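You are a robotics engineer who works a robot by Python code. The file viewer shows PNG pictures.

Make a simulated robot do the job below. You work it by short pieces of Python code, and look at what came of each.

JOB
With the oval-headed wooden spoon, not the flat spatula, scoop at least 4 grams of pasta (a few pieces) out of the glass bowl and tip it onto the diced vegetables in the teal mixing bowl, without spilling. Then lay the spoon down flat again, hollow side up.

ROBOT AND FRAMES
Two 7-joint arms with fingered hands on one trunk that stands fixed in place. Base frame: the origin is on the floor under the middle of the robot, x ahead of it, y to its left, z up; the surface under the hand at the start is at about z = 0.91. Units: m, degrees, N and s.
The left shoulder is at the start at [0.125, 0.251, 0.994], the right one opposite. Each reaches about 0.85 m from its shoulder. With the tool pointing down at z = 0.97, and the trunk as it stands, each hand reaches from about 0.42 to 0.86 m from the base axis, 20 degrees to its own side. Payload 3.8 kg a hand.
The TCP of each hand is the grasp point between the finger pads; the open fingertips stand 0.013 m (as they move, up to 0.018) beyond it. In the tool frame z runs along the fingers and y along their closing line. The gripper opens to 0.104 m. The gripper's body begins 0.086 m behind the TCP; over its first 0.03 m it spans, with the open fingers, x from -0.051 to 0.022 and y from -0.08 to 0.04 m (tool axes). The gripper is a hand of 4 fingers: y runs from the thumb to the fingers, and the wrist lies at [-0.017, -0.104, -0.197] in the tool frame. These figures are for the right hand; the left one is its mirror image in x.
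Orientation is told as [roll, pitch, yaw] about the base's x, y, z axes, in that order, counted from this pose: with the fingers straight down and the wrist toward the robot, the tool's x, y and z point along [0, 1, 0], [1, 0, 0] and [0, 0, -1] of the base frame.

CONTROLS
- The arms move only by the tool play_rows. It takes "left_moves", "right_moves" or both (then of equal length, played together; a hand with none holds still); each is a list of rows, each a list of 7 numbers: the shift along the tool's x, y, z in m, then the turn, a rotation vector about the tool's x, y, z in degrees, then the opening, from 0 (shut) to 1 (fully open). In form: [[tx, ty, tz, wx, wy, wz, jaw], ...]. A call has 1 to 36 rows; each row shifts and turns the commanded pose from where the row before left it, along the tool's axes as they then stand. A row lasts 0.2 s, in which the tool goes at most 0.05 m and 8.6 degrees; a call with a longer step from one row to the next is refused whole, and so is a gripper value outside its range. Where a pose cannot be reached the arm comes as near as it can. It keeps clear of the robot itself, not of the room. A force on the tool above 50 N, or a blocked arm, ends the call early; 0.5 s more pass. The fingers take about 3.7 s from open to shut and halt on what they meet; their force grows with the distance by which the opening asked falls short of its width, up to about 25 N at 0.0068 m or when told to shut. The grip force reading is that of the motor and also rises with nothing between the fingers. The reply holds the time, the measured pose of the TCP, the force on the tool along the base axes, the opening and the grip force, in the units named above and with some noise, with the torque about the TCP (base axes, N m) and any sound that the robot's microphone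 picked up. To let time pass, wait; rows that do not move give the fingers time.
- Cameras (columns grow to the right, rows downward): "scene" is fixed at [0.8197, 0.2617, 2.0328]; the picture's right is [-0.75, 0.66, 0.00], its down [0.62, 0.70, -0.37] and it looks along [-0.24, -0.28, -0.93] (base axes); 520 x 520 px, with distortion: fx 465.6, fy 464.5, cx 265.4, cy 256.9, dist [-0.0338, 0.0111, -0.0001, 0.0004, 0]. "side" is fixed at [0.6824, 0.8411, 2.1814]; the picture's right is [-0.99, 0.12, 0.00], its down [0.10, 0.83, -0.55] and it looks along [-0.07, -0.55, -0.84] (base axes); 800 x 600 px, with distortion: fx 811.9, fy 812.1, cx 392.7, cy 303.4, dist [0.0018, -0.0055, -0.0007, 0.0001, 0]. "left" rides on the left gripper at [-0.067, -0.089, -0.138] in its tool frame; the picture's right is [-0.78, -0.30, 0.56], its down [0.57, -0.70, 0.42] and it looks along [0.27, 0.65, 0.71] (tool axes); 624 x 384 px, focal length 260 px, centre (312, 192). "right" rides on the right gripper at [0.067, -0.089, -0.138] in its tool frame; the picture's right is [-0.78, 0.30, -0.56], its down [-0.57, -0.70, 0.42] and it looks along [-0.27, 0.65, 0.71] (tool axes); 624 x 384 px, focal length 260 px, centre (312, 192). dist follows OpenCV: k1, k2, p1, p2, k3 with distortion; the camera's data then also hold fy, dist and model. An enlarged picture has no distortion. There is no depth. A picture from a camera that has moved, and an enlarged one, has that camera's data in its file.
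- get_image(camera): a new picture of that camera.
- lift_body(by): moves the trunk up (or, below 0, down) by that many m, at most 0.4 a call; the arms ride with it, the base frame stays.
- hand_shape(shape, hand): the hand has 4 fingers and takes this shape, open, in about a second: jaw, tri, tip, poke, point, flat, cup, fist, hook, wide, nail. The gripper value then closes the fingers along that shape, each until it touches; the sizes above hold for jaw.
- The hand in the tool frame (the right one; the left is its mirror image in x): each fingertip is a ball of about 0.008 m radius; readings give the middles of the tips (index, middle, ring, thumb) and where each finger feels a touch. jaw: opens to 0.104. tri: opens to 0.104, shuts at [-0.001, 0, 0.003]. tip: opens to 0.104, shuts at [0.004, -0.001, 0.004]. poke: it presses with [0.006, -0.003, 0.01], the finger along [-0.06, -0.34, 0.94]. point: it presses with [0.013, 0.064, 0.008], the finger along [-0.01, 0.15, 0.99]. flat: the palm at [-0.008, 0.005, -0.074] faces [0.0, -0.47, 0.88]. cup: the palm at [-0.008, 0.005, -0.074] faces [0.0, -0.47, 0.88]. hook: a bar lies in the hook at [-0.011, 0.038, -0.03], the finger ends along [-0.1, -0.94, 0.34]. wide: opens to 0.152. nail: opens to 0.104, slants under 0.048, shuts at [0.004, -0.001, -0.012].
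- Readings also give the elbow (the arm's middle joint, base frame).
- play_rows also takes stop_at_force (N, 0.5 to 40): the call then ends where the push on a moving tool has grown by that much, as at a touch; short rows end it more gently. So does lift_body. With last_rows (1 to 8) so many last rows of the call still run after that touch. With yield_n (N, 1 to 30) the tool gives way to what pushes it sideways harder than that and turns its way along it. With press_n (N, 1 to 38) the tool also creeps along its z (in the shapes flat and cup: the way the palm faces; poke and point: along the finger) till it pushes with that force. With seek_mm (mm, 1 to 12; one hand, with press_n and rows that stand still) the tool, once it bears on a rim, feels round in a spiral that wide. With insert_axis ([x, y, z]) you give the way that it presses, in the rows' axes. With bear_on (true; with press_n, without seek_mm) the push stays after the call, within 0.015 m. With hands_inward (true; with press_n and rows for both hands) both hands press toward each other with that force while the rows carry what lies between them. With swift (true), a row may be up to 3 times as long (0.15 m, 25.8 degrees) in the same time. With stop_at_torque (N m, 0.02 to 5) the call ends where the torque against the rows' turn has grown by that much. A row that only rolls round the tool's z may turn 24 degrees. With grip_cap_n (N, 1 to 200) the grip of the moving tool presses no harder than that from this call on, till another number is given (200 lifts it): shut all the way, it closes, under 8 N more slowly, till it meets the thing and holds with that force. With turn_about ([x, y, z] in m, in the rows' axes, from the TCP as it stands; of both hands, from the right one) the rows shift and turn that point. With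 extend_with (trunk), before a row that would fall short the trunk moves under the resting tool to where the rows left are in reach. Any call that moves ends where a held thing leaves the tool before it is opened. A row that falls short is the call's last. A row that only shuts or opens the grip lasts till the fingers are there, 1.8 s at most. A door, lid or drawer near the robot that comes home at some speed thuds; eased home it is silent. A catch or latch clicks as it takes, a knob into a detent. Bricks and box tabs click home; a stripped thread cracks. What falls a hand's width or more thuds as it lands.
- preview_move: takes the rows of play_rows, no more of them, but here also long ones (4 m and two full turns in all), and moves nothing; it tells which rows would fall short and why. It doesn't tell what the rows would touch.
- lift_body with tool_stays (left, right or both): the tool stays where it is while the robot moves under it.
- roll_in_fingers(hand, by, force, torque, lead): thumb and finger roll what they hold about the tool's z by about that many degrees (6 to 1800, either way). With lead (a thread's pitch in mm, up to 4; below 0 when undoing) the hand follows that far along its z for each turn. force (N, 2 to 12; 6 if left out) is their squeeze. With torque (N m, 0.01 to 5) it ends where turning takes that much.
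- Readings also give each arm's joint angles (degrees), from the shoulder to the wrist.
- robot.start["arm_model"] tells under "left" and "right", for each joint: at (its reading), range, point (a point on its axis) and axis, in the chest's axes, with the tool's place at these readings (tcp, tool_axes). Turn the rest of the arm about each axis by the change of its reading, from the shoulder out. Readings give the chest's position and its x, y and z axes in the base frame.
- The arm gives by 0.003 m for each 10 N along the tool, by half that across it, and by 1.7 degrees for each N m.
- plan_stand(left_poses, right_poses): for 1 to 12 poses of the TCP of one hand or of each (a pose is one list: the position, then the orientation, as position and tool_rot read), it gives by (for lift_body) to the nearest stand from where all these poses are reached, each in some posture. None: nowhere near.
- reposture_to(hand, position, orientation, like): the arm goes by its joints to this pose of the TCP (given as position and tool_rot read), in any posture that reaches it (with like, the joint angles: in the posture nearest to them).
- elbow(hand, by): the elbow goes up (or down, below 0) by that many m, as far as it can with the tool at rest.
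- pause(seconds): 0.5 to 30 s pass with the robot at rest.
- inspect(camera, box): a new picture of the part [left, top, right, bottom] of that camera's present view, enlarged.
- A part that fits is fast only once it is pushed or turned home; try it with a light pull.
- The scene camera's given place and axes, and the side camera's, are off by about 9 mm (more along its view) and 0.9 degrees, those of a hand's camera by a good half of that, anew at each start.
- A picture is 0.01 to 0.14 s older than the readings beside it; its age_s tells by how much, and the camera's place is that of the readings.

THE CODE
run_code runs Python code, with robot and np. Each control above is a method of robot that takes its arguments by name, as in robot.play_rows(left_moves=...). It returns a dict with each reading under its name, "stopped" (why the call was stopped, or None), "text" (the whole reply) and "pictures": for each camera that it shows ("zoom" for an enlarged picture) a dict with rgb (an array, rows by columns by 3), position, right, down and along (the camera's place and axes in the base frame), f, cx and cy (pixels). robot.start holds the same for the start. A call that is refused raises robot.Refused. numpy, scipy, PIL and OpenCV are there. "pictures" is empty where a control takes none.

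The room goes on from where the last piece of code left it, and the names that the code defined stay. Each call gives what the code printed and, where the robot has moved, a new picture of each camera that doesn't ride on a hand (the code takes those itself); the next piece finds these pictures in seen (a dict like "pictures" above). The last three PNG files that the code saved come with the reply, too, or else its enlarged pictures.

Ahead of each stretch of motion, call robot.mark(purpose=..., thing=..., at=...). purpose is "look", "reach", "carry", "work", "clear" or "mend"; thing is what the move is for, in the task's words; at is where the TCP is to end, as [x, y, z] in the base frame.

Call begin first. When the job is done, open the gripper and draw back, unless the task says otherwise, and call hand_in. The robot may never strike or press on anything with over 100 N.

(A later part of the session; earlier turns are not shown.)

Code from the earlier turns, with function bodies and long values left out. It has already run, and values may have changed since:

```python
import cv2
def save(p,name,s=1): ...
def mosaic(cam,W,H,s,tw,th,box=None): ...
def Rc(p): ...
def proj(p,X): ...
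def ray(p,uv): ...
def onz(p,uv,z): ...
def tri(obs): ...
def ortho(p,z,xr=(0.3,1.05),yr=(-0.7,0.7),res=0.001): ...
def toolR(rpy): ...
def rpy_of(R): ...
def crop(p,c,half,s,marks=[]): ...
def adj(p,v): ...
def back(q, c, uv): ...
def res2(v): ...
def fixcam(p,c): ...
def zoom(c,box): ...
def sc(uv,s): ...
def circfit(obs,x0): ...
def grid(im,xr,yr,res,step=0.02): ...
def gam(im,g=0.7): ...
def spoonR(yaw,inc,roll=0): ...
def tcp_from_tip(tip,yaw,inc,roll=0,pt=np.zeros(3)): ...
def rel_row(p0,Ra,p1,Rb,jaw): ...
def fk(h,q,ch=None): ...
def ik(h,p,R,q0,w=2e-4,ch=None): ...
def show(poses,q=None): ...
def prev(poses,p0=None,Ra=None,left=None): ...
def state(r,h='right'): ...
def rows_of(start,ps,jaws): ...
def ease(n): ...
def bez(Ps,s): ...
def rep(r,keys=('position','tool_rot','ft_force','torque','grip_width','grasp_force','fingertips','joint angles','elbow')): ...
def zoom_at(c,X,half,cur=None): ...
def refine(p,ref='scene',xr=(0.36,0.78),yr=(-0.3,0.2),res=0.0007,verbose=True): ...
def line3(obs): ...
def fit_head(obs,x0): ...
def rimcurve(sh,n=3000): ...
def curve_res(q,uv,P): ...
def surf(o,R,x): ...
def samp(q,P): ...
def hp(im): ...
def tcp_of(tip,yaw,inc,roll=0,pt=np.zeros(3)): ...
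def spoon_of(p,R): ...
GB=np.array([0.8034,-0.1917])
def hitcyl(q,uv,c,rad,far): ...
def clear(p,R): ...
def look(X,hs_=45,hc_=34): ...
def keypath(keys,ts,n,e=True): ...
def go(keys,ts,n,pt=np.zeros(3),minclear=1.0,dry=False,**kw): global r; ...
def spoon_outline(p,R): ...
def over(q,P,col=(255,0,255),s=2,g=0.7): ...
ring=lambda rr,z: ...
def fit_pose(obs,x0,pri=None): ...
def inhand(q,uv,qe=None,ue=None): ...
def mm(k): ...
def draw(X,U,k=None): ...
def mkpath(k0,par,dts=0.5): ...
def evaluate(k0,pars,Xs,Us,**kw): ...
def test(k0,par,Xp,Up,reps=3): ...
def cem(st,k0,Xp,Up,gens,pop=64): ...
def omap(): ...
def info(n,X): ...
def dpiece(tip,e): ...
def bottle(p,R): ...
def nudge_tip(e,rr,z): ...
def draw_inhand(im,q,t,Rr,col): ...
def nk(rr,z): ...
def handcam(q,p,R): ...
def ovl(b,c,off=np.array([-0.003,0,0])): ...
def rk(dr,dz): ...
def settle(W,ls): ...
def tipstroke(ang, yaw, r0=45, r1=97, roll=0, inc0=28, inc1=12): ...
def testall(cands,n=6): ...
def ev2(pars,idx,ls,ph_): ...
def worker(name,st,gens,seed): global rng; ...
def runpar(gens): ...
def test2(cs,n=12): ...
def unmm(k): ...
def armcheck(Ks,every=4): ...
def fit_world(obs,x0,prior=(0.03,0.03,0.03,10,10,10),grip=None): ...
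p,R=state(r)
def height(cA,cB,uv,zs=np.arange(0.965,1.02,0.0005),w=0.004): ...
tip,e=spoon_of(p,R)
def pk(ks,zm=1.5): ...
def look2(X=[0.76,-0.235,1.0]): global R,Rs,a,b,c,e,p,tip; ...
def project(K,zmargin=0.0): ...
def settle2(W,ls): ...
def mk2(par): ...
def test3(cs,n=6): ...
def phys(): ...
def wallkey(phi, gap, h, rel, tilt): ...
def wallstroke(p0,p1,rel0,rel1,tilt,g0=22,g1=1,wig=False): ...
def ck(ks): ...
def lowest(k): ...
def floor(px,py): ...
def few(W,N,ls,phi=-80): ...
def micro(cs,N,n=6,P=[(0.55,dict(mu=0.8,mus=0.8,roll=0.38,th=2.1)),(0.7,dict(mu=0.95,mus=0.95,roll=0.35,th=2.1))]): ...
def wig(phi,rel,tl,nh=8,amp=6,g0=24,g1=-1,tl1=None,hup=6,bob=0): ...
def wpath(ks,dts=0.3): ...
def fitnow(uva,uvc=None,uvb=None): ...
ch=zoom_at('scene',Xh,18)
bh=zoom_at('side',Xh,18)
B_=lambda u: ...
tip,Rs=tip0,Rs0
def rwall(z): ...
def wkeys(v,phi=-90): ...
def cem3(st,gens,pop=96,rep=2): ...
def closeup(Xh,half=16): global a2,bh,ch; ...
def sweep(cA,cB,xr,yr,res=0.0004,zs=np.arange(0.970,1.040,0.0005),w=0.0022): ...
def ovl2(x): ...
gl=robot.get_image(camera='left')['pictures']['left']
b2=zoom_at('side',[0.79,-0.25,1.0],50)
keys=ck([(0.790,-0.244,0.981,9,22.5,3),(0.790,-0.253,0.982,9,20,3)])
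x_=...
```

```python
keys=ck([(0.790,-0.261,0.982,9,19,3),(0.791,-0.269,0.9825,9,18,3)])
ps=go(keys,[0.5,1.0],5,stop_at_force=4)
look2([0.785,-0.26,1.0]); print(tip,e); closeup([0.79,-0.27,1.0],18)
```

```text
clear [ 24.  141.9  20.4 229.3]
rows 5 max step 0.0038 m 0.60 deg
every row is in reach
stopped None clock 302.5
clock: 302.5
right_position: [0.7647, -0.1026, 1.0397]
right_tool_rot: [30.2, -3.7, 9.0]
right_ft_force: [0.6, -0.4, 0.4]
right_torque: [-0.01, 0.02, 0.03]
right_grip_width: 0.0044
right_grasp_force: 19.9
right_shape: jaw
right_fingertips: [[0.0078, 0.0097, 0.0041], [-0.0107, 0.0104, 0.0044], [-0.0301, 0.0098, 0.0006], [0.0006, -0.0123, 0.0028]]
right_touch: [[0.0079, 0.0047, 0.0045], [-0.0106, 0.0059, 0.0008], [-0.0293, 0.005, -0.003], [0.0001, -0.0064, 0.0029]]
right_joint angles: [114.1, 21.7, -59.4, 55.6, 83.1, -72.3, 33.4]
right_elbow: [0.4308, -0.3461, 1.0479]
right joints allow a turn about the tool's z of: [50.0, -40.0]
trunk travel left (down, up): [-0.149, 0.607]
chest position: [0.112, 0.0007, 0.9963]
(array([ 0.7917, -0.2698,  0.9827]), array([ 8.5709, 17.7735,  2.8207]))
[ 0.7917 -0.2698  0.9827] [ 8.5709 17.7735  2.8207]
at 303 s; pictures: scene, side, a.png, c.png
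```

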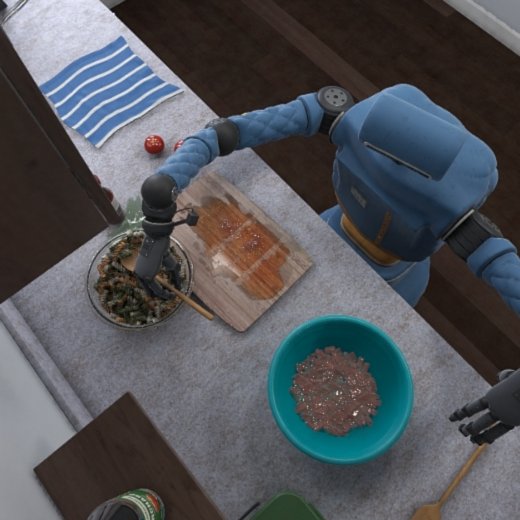

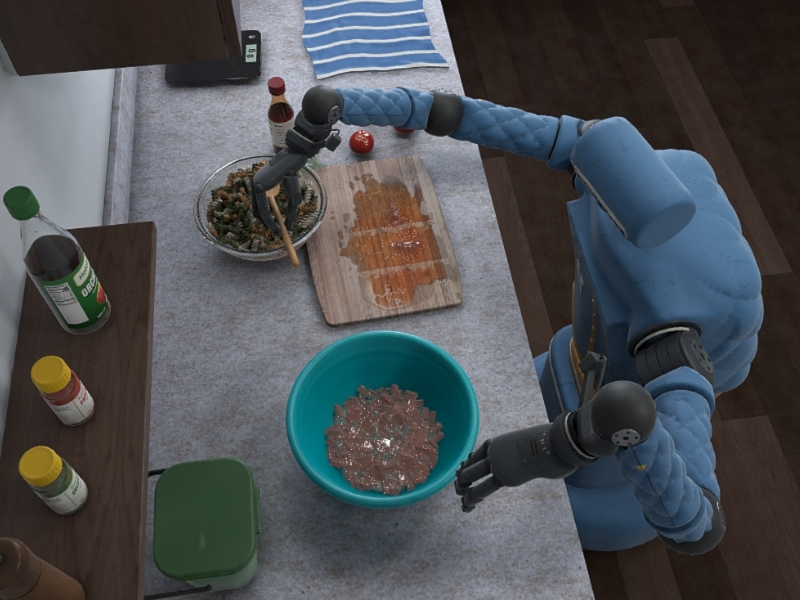

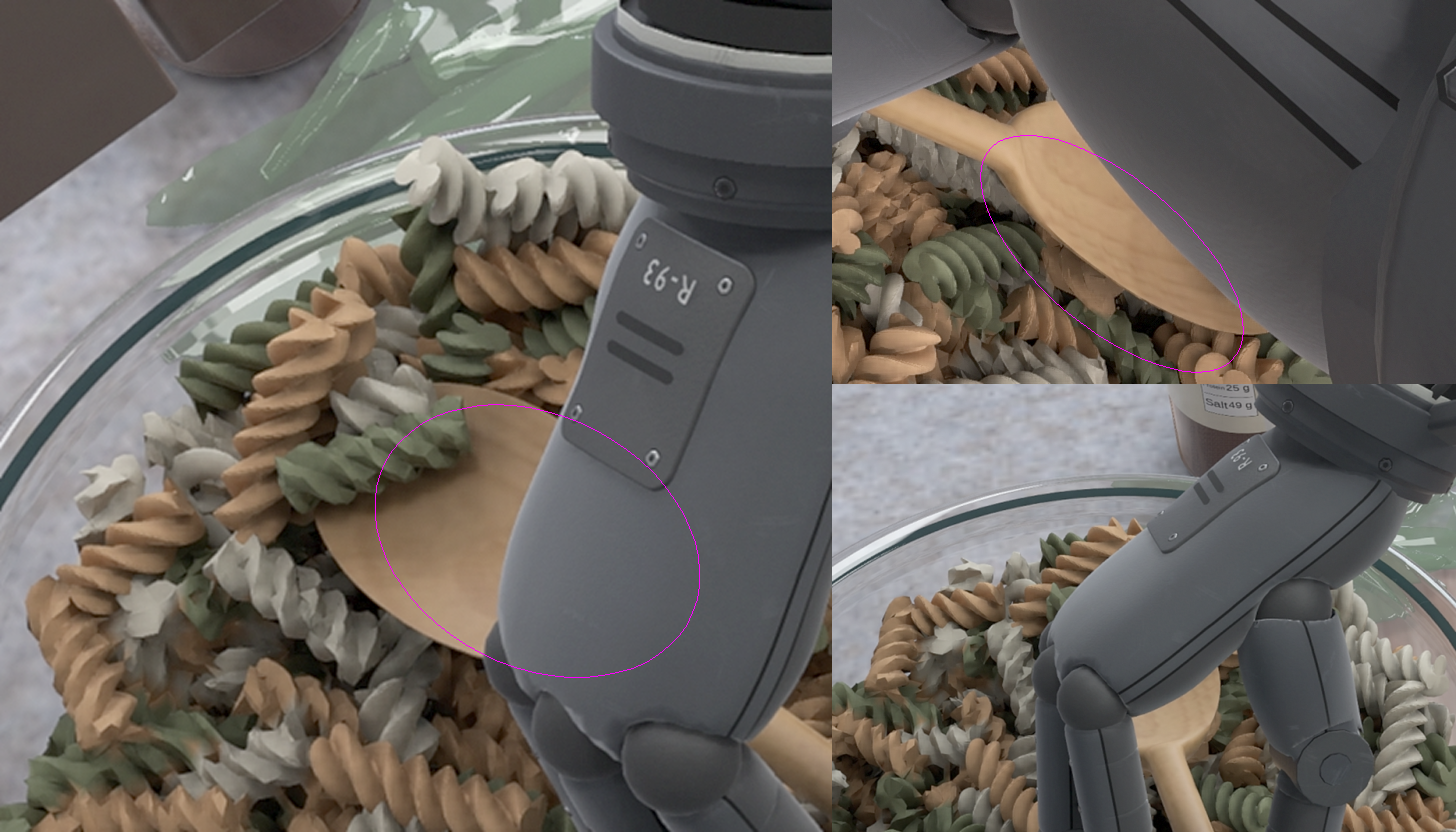

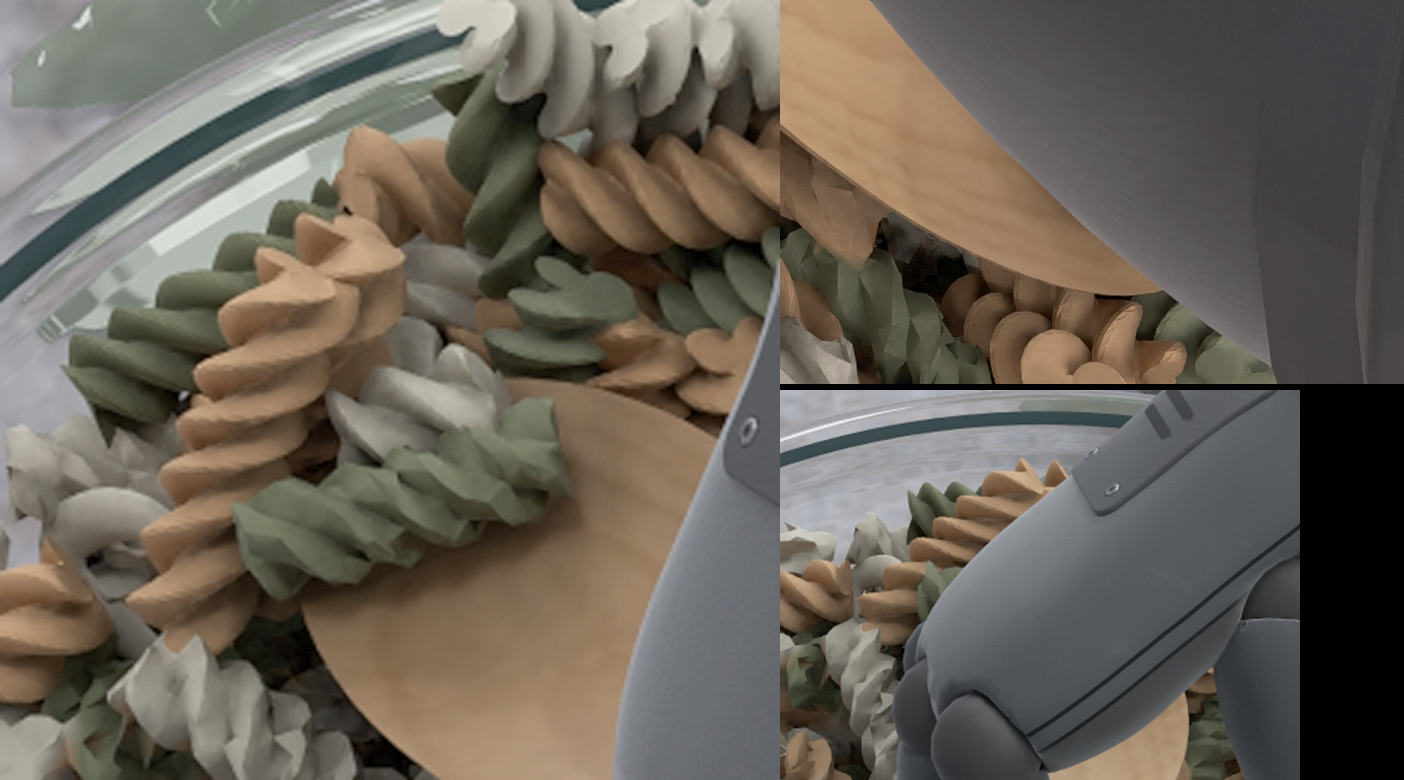

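```python
x_=fitnow([(1030,108),(1052,101),(1033,200),(1060,238),(1100,274),(1150,305),(1200,325),(1250,334)],[(316,520),(335,565),(390,615),(470,654),(470,384),(550,411)],[(1220,695),(1214,668),(1208,728),(1182,744),(1145,750)])
print(tip,e)
for uv in [(300,290),(270,340),(250,390),(230,440),(210,490),(190,560),(180,610),(350,250),(150,350),(240,260),(560,320),(200,700)]:
    s_,X_=height(ch,bh,sc(uv,1.5),zs=np.arange(0.975,1.025,0.0005),w=0.003); print(uv,round(s_,2),X_.round(4),'r',np.hypot(*(X_[:2]-GB)).round(4))
ovl2(x_)
```

```text
true [ 0.7978 -0.2734  1.0015 11.104  12.1083  4.497 ] 2.9 lowest [ 0.7913 -0.2652  0.9943]
[ 0.7917 -0.2698  0.9827] [ 8.5709 17.7735  2.8207]
(300, 290) 0.84 [ 0.7921 -0.2796  1.021 ] r 0.0886
(270, 340) 0.93 [ 0.7978 -0.2787  1.0175] r 0.0872
(250, 390) 0.85 [ 0.8027 -0.2766  1.015 ] r 0.0849
(230, 440) 0.86 [ 0.8076 -0.2747  1.012 ] r 0.0831
(210, 490) 0.8 [ 0.8126 -0.2726  1.0095] r 0.0814
(190, 560) 0.91 [ 0.8188 -0.2698  1.0045] r 0.0796
(180, 610) 0.88 [ 0.823  -0.2664  1.003 ] r 0.0772
(350, 250) 0.56 [ 0.7851 -0.2834  1.0145] r 0.0936
(150, 350) 0.61 [ 0.8082 -0.2895  1.0115] r 0.0979
(240, 260) 0.33 [ 0.7942 -0.3022  0.9925] r 0.1108
(560, 320) 0.43 [ 0.7719 -0.2686  1.001 ] r 0.0831
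(200, 700) 0.89 [ 0.8273 -0.2571  1.0015] r 0.0696
at 303 s; pictures: a.png
```

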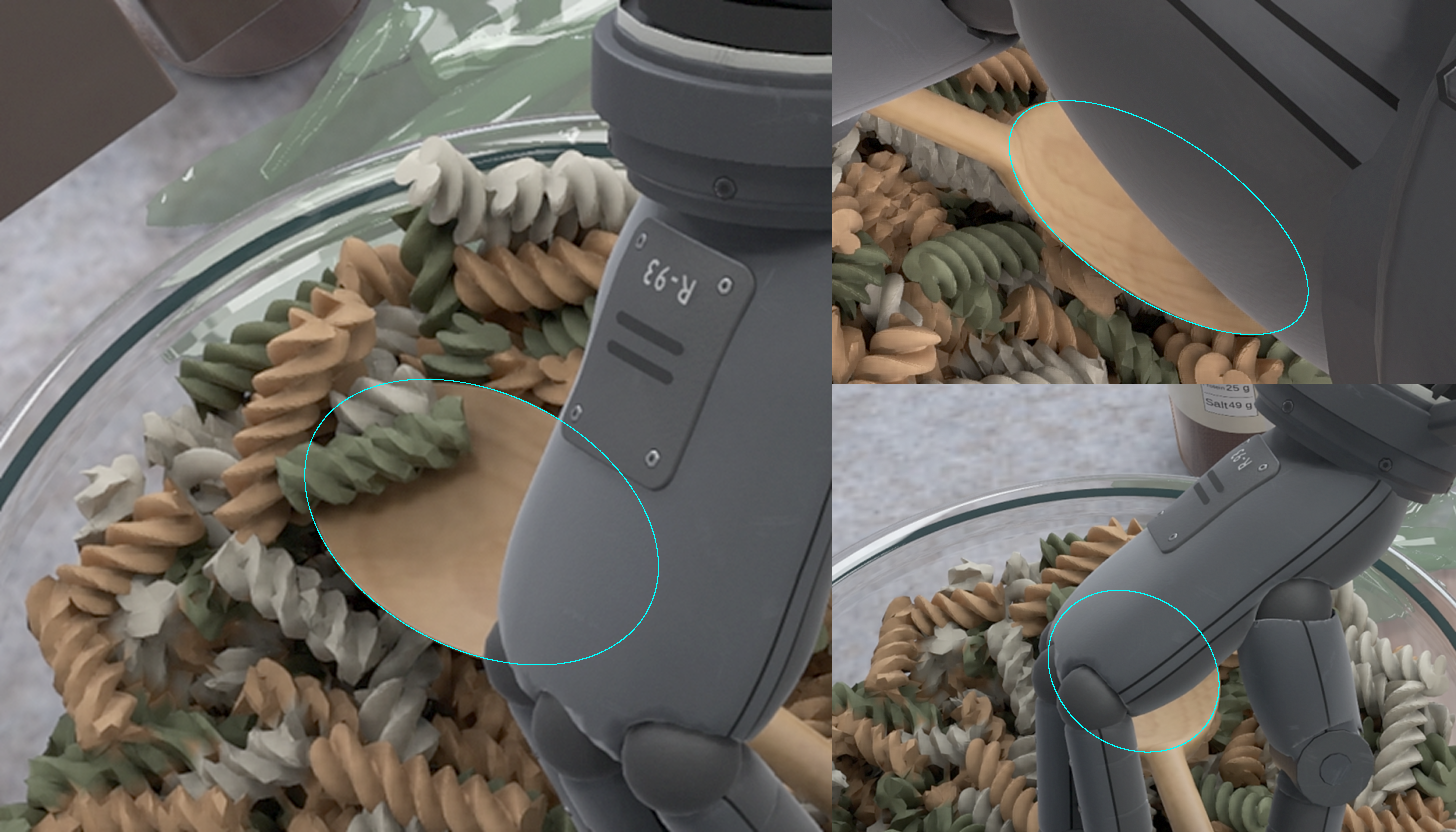

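```python
keys=ck([(0.795,-0.2755,0.9825,10,16,3),(0.803,-0.279,0.9825,12,14.5,2)])
ps=go(keys,[0.5,1.0],5,stop_at_force=4)
look2([0.795,-0.26,1.0]); print(tip,e); closeup([0.805,-0.275,1.005],18)
```

```text
clear [ 15.3 149.8  19.3 242.1]
rows 5 max step 0.0033 m 1.30 deg
every row is in reach
stopped None clock 308.2
clock: 308.2
right_position: [0.7669, -0.1107, 1.0298]
right_tool_rot: [27.0, -2.8, 13.3]
right_ft_force: [-0.7, 0.2, -0.8]
right_torque: [-0.01, -0.01, 0.04]
right_grip_width: 0.0045
right_grasp_force: 19.8
right_shape: jaw
right_fingertips: [[0.0078, 0.0097, 0.0041], [-0.0107, 0.0104, 0.0044], [-0.0304, 0.0091, 0.0011], [-0.0001, -0.0111, 0.002]]
right_touch: [[0.0078, 0.005, 0.0039], [-0.0098, 0.0053, 0.0016], [-0.0287, 0.0042, -0.0029], [0.0003, -0.0056, 0.0032]]
right_joint angles: [114.5, 19.9, -59.2, 50.4, 84.5, -74.5, 24.9]
right_elbow: [0.4313, -0.3351, 1.0505]
right joints allow a turn about the tool's z of: [50.0, -30.0]
trunk travel left (down, up): [-0.149, 0.607]
chest position: [0.1121, 0.0007, 0.9963]
(array([ 0.8057, -0.2786,  0.9824]), array([12.4389, 14.5687,  1.9215]))
[ 0.8057 -0.2786  0.9824] [12.4389 14.5687  1.9215]
at 309 s; pictures: scene, side, a.png, c.png
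```

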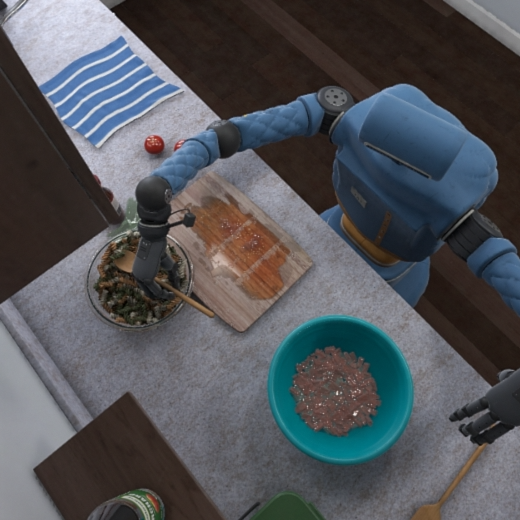

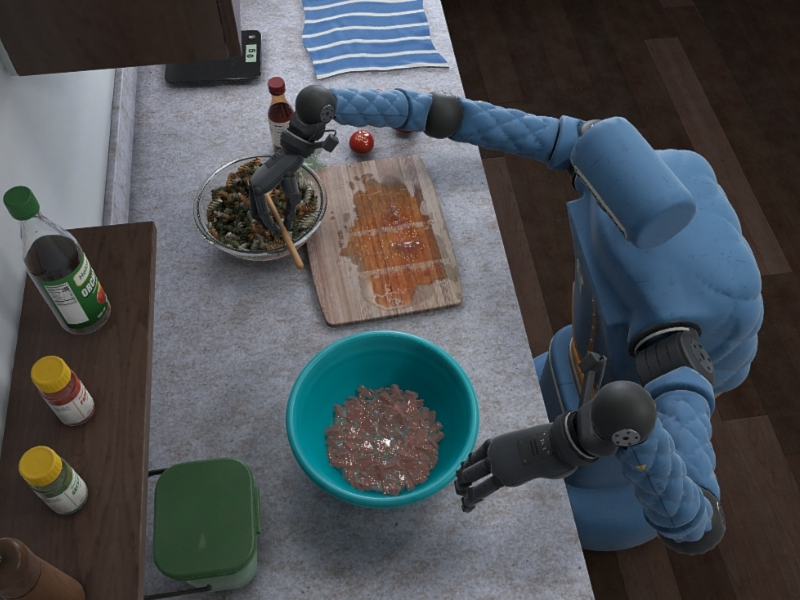

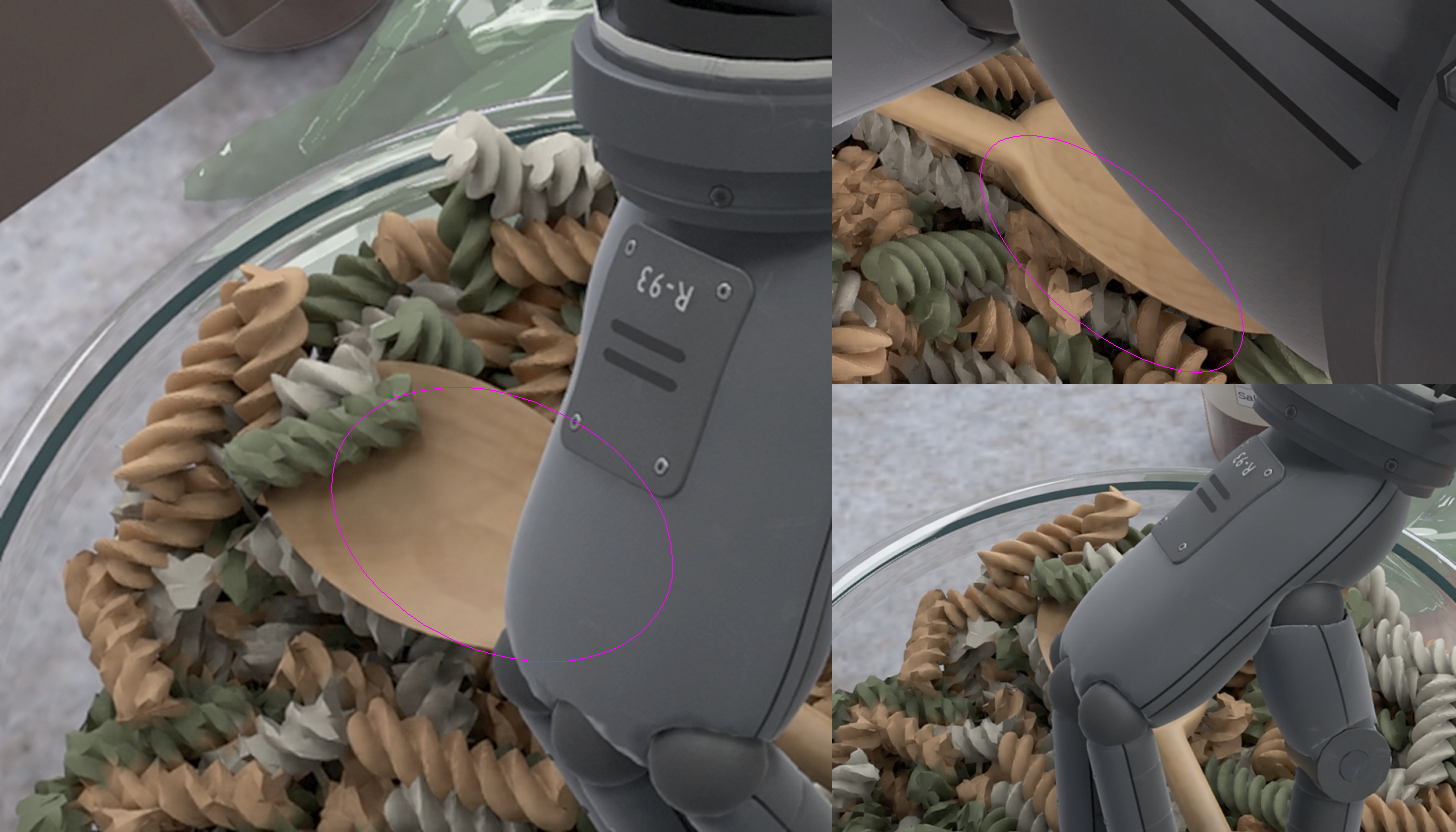

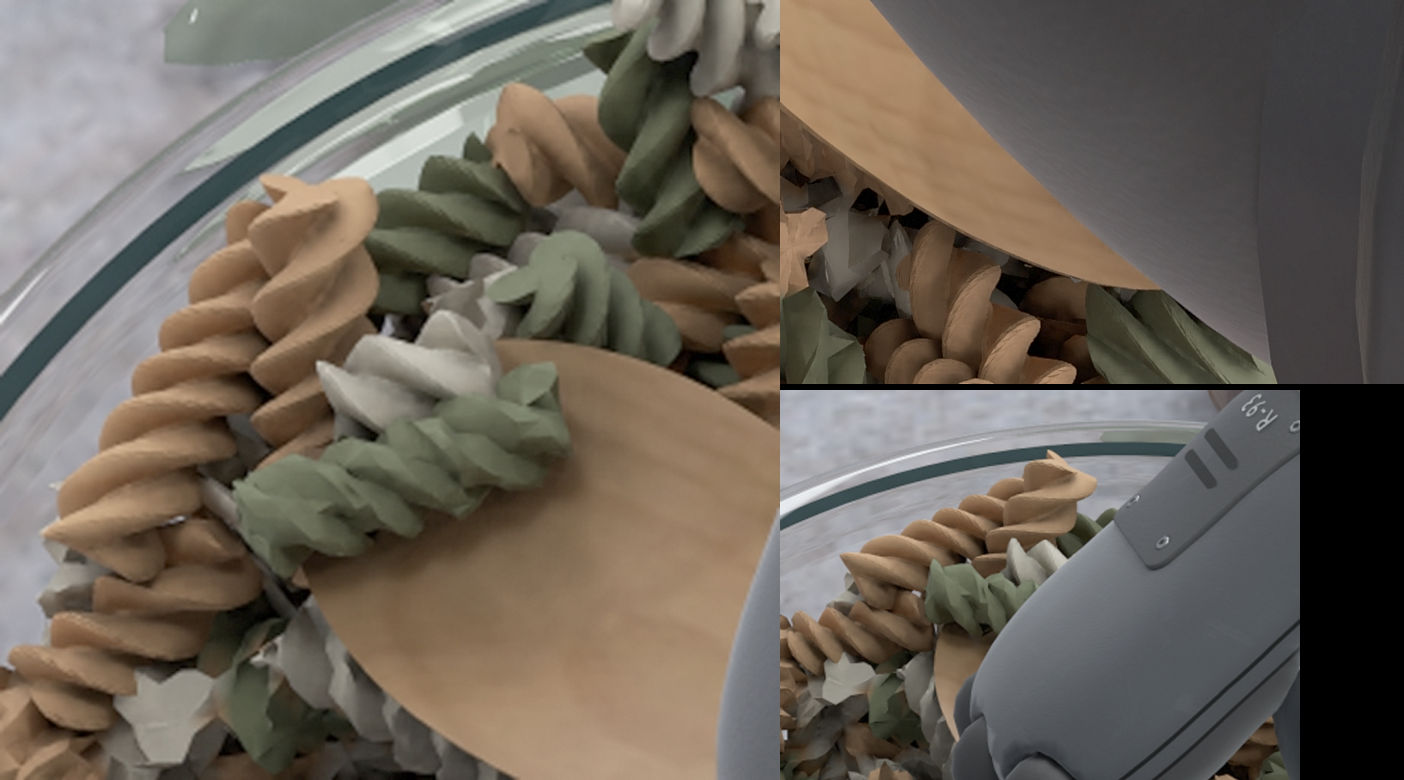

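```python
x_=fitnow([(1035,105),(1052,99),(1040,205),(1070,240),(1110,277),(1150,302),(1200,322),(1255,333)],[(268,505),(295,555),(350,600),(430,635),(490,649),(420,364),(500,385),(545,415)],[(1038,620),(1042,650),(1205,712),(1190,722)])
print(tip,e)
for uv in [(240,225),(220,275),(200,325),(180,375),(160,425),(130,475),(120,530),(320,220),(310,280),(300,340),(290,400),(180,590),(120,630),(440,200),(560,280),(400,380),(300,520),(400,470),(500,420)]:
    s_,X_=height(ch,bh,sc(uv,1.5),zs=np.arange(0.975,1.03,0.0005),w=0.003); print(uv,round(s_,2),X_.round(4),'r',np.hypot(*(X_[:2]-GB)).round(4))
ovl2(x_); save(cv2.resize(gam(bh['rgb']),None,fx=1.5,fy=1.5,interpolation=cv2.INTER_CUBIC),'b.png')
```

```text
true [ 0.8119 -0.2809  1.0044 14.9505  7.6833  3.4733] 2.7 lowest [ 0.8024 -0.268   0.9964]
[ 0.8057 -0.2786  0.9824] [12.4389 14.5687  1.9215]
(240, 225) 0.51 [ 0.8078 -0.3036  1.0085] r 0.112
(220, 275) 0.78 [ 0.8128 -0.2998  1.009 ] r 0.1085
(200, 325) 0.85 [ 0.8178 -0.2969  1.008 ] r 0.1061
(180, 375) 0.89 [ 0.8228 -0.2936  1.0075] r 0.1038
(160, 425) 0.93 [ 0.8277 -0.2904  1.007 ] r 0.1017
(130, 475) 0.94 [ 0.8335 -0.2876  1.007 ] r 0.1005
(120, 530) 0.97 [ 0.8379 -0.2827  1.0075] r 0.0973
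(320, 220) 0.89 [ 0.801  -0.2938  1.017 ] r 0.1021
(310, 280) 0.93 [ 0.8058 -0.29    1.0145] r 0.0983
(300, 340) 0.69 [ 0.8106 -0.2867  1.011 ] r 0.0952
(290, 400) 0.77 [ 0.8154 -0.2836  1.007 ] r 0.0927
(180, 590) 0.89 [ 0.837  -0.2768  0.9995] r 0.0915
(120, 630) 0.92 [ 0.8446 -0.2782  0.9975] r 0.0958
(440, 200) 0.4 [ 0.7895 -0.2931  1.006 ] r 0.1024
(560, 280) 0.65 [ 0.7841 -0.29    0.9805] r 0.1001
(400, 380) 0.95 [ 0.8051 -0.2738  1.0145] r 0.0821
(300, 520) 0.97 [ 0.8225 -0.266   1.017 ] r 0.0768
(400, 470) 0.71 [ 0.8111 -0.2638  1.017 ] r 0.0725
(500, 420) 0.09 [ 0.7988 -0.2816  0.978 ] r 0.09
at 309 s; pictures: a.png, b.png
```

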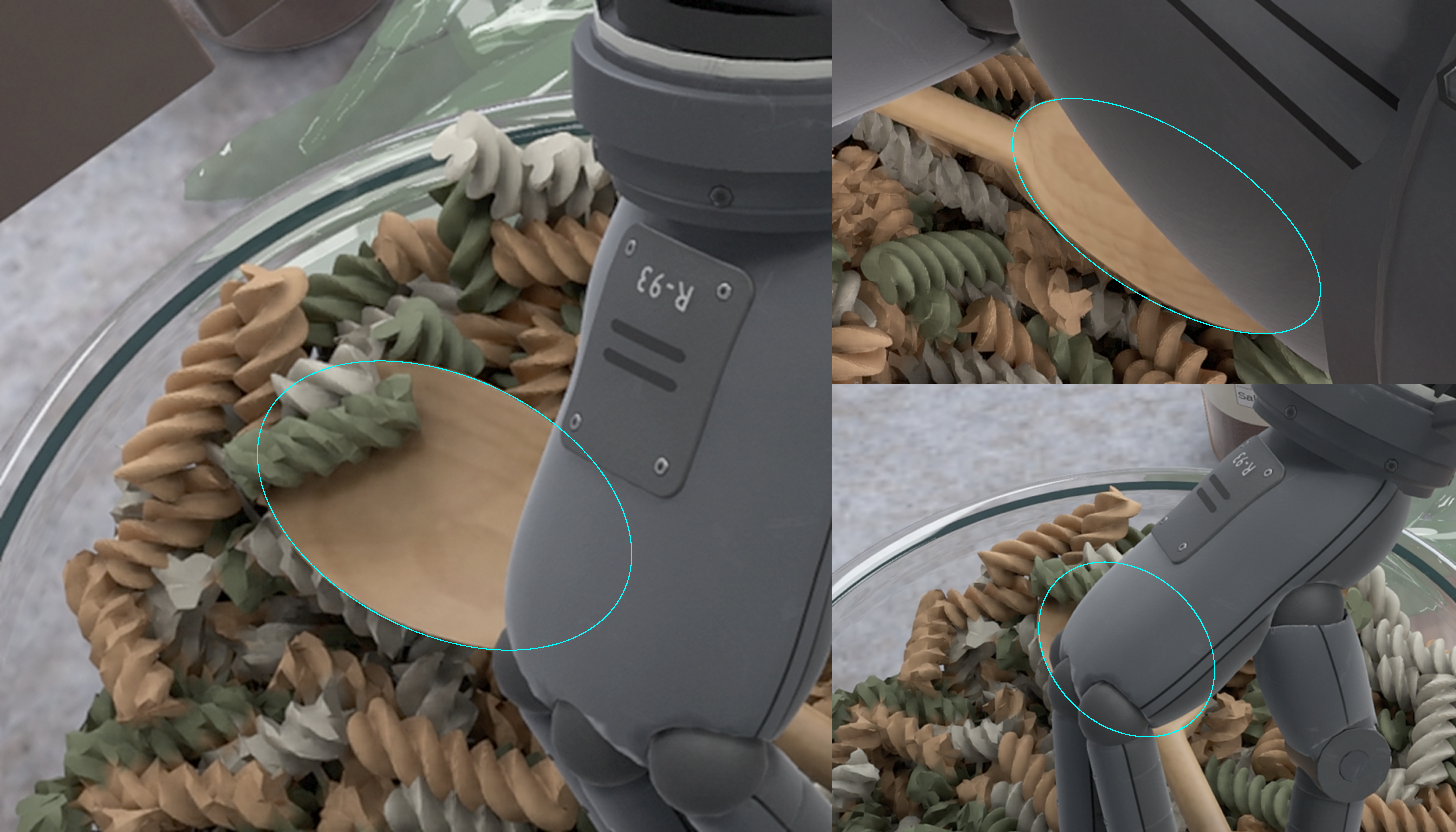

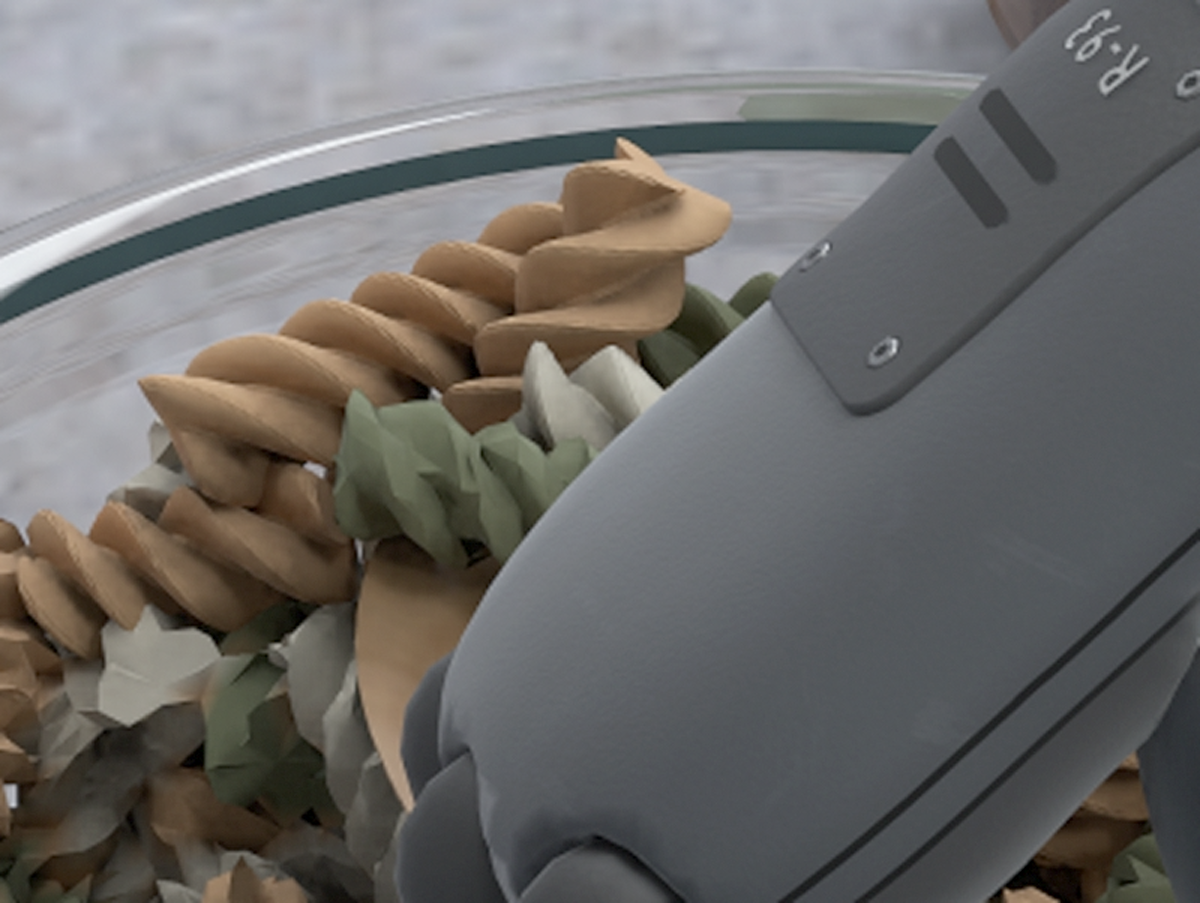

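```python
keys=[(0.8105,-0.2775,1.003,14,8.5,2),(0.808,-0.268,1.026,16,3,1),(0.795,-0.235,1.050,22,-5,0)]
pe,_=tcp_of(keys[-1][:3],*keys[-1][3:]); robot.mark(purpose='carry',thing='pasta on the spoon',at=[float(v) for v in pe])
ps=go(keys,[0.35,0.65,1.0],14)
look2([0.79,-0.24,1.02]); print(tip,e)
```

```text
clear [ 13.9  97.4  11.7 194.4]
rows 14 max step 0.0088 m 2.12 deg
every row is in reach
stopped None clock 312.2
clock: 312.2
right_position: [0.7269, -0.0705, 1.0379]
right_tool_rot: [7.5, -0.5, 23.2]
right_ft_force: [-0.1, 1.1, -0.5]
right_torque: [0.02, -0.01, -0.01]
right_grip_width: 0.0044
right_grasp_force: 20.2
right_shape: jaw
right_fingertips: [[0.0078, 0.0097, 0.0041], [-0.0107, 0.0104, 0.0044], [-0.0302, 0.0088, 0.0], [0.0001, -0.0119, 0.0027]]
right_touch: [[0.0084, 0.0068, 0.0035], [-0.0105, 0.0049, 0.001], [-0.0295, 0.0039, -0.0035], [0.0001, -0.0053, 0.004]]
right_joint angles: [120.9, 15.0, -66.9, 55.8, 80.6, -82.1, 20.9]
right_elbow: [0.4321, -0.3082, 1.0835]
right joints allow a turn about the tool's z of: [70.0, -40.0]
trunk travel left (down, up): [-0.149, 0.607]
chest position: [0.1103, 0.0011, 0.9985]
(array([ 0.7941, -0.2356,  1.0508]), array([21.6141, -4.9704,  0.063 ]))
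[ 0.7941 -0.2356  1.0508] [21.6141 -4.9704  0.063 ]
at 312 s; pictures: scene, side, a.png
```

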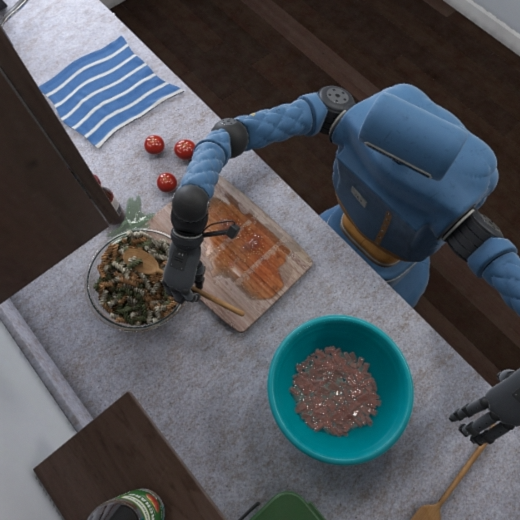

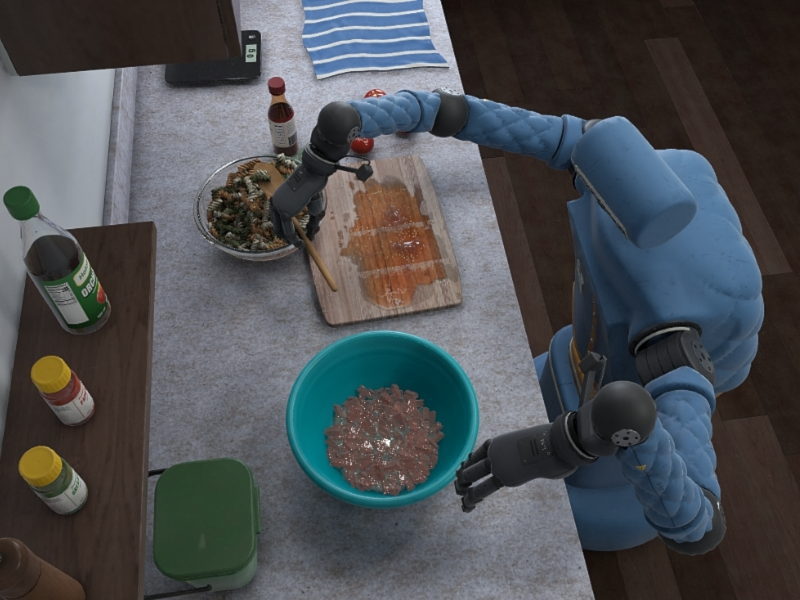

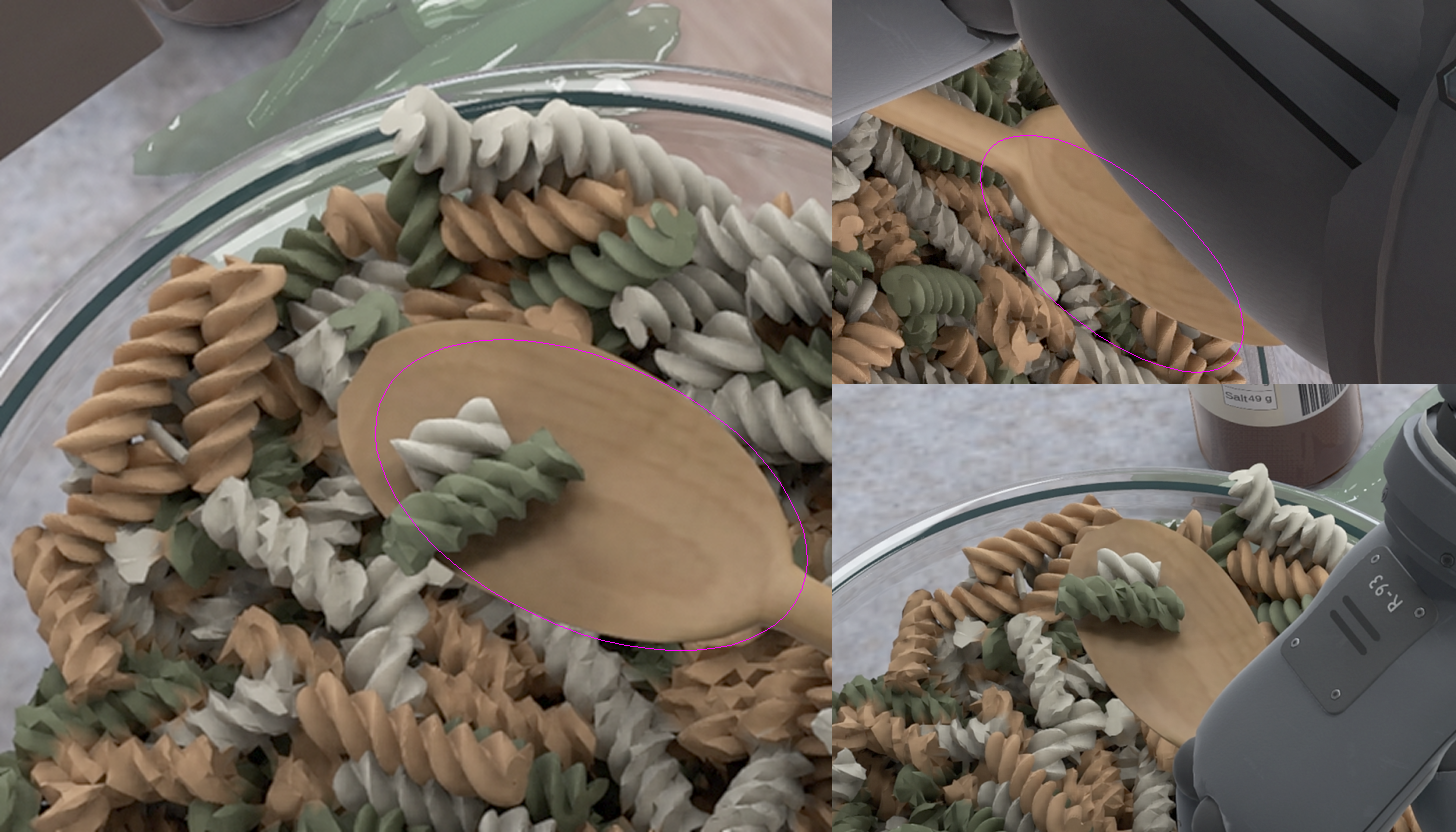

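```python
x_=fitnow([(1038,110),(1056,105),(1036,212),(1070,248),(1110,281),(1150,308),(1200,330),(1262,345)],[(338,420),(355,478),(520,607),(600,635),(700,640),(375,345),(460,320),(560,338),(670,388),(760,475)],[(1072,550),(1095,680),(1150,732),(1130,519),(1200,555),(1255,620)])
print(tip,e); ovl2(x_)
xr,yr=(0.73,0.87),(-0.325,-0.185)
cS=zoom_at('scene',[0.80,-0.26,1.0],36); bS=zoom_at('side',[0.80,-0.26,1.0],36)
Z,Sx=sweep(cS,bS,xr,yr,zs=np.arange(0.970,1.025,0.0005))
im2=grid(gam(ortho(cS,1.0,xr,yr,0.000125)[0]),xr,yr,0.000125)
for i in range(6,Z.shape[0],11):
    for j in range(6,Z.shape[1],11):
        if Sx[i,j]>0.78: cv2.putText(im2,'%d'%round((Z[i,j]-1)*1000),(int(j*3.2)-12,int(i*3.2)+5),0,0.42,(0,255,255) if Z[i,j]<1.002 else (255,0,0),1,cv2.LINE_AA)
save(im2,'b.png')
```

```text
true [  0.7963  -0.2307   1.0731  23.4922 -11.9256   1.5276] 2.3 lowest [ 0.7681 -0.1654  1.0495]
[ 0.7941 -0.2356  1.0508] [21.6141 -4.9704  0.063 ]
at 313 s; pictures: a.png, b.png
```

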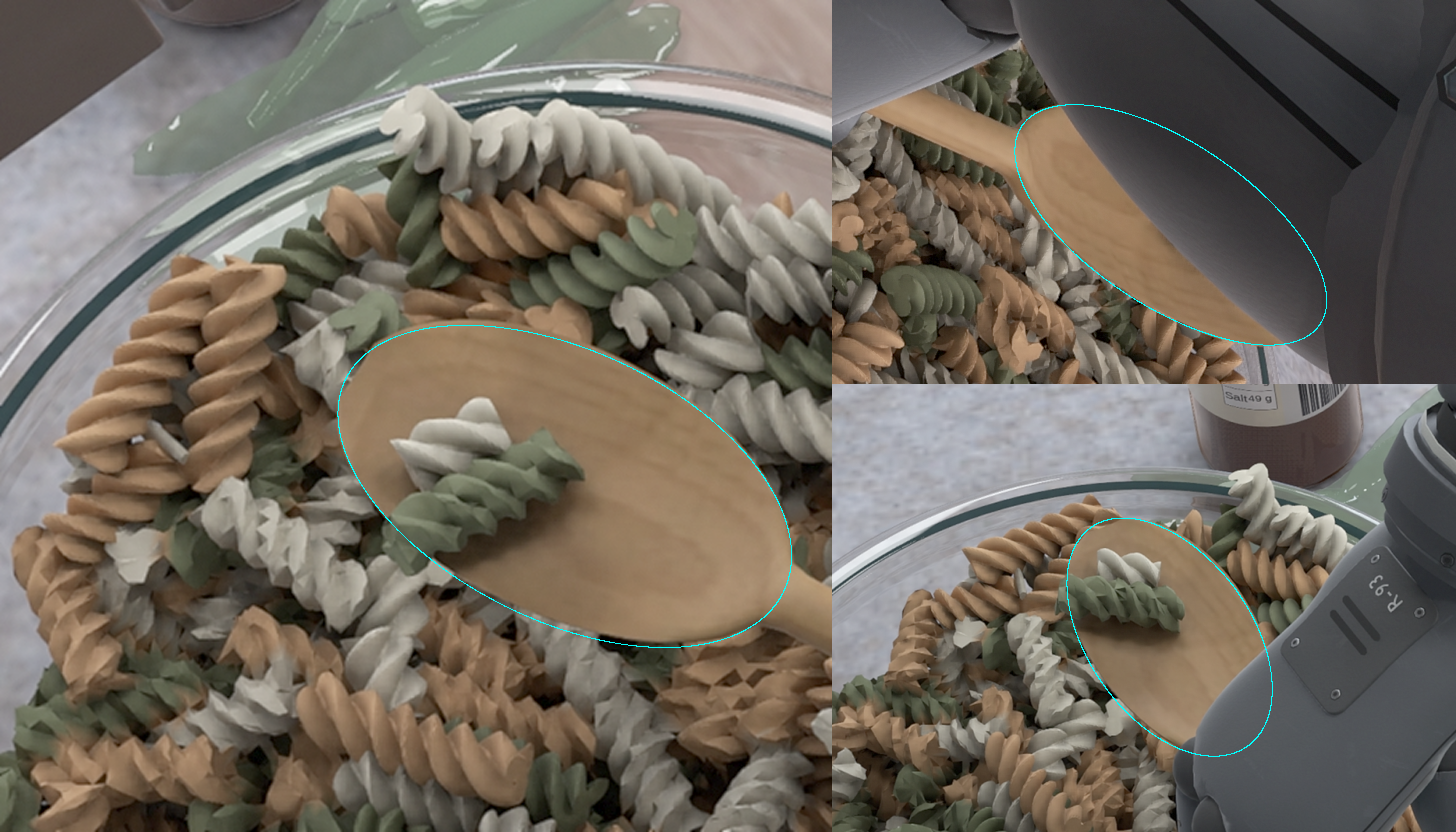

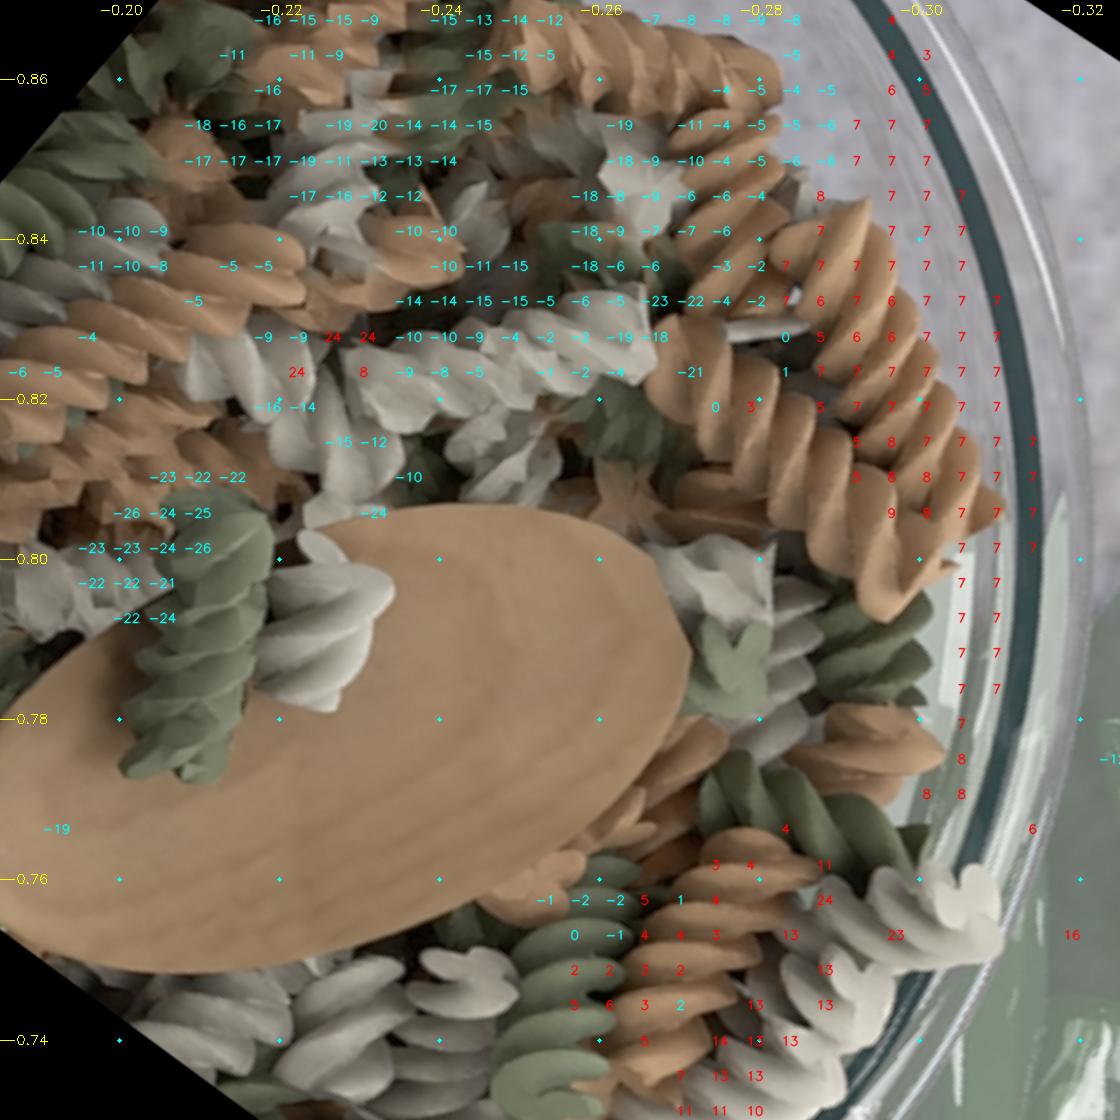

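```python
T_tip=R.T@(x_[:3]+[0.002,0,0]-p); T_R=R.T@spoonR(*x_[3:]); print(T_tip)
for yw,rl in[(25,4),(20,4),(15,4),(20,8),(25,8)]:
    keys=ck([(0.795,-0.255,1.025,yw,10,3),(0.799,-0.268,0.996,yw,21,rl),(0.808,-0.288,0.994,yw,19,rl)])
    ps=go(keys,[0.45,0.8,1.0],20,dry=True); print(yw,rl,[np.linalg.norm(pp+RR@[-0.017,-0.104,-0.197]-[0.125,-0.251,0.994]).round(3) for pp,RR in ps[-6:]])
```

```text
[-0.1692  0.0028 -0.0578]
clear [ 19.5 101.4  14.8 196. ]
rows 20 max step 0.0048 m 2.69 deg
every row is in reach
NOT RUN
25 4 [np.float64(0.596), np.float64(0.597), np.float64(0.599), np.float64(0.6), np.float64(0.601), np.float64(0.602)]
clear [ 20.4 100.4  14.8 196. ]
rows 20 max step 0.0048 m 2.72 deg
every row is in reach
NOT RUN
20 4 [np.float64(0.594), np.float64(0.595), np.float64(0.597), np.float64(0.598), np.float64(0.599), np.float64(0.6)]
clear [ 21.2  99.4  14.7 196. ]
rows 20 max step 0.0048 m 2.91 deg
every row is in reach
NOT RUN
15 4 [np.float64(0.593), np.float64(0.594), np.float64(0.596), np.float64(0.597), np.float64(0.598), np.float64(0.599)]
clear [ 21.  100.4  14.8 196. ]
rows 20 max step 0.0048 m 2.83 deg
every row is in reach
NOT RUN
20 8 [np.float64(0.58), np.float64(0.581), np.float64(0.583), np.float64(0.584), np.float64(0.585), np.float64(0.586)]
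clear [ 20.1 101.4  14.8 196. ]
rows 20 max step 0.0048 m 2.83 deg
every row is in reach
NOT RUN
25 8 [np.float64(0.582), np.float64(0.583), np.float64(0.585), np.float64(0.586), np.float64(0.588), np.float64(0.588)]
at 313 s; pictures: scene, side
```

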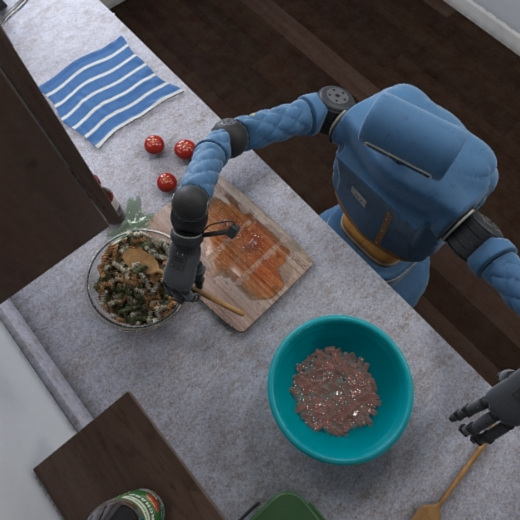

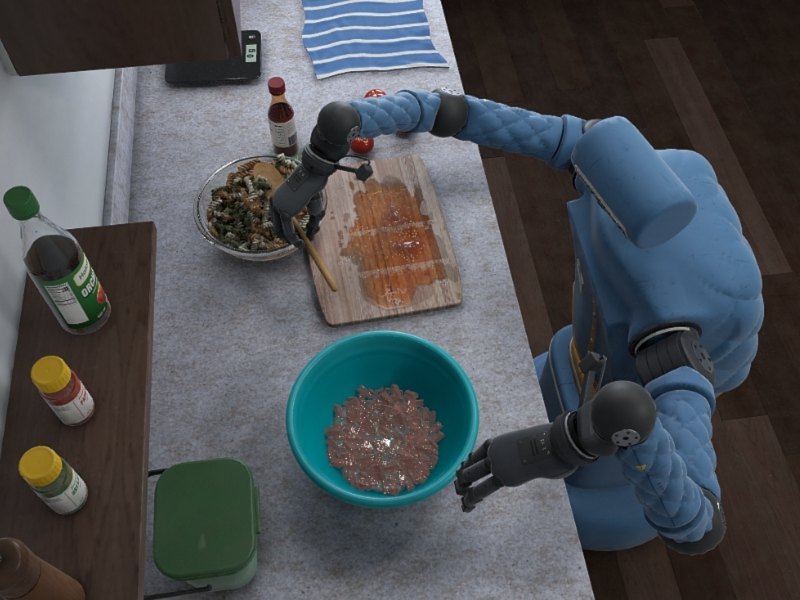

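```python
look2([0.78,-0.21,1.03])
```

```text
at 313 s; pictures: a.png
```

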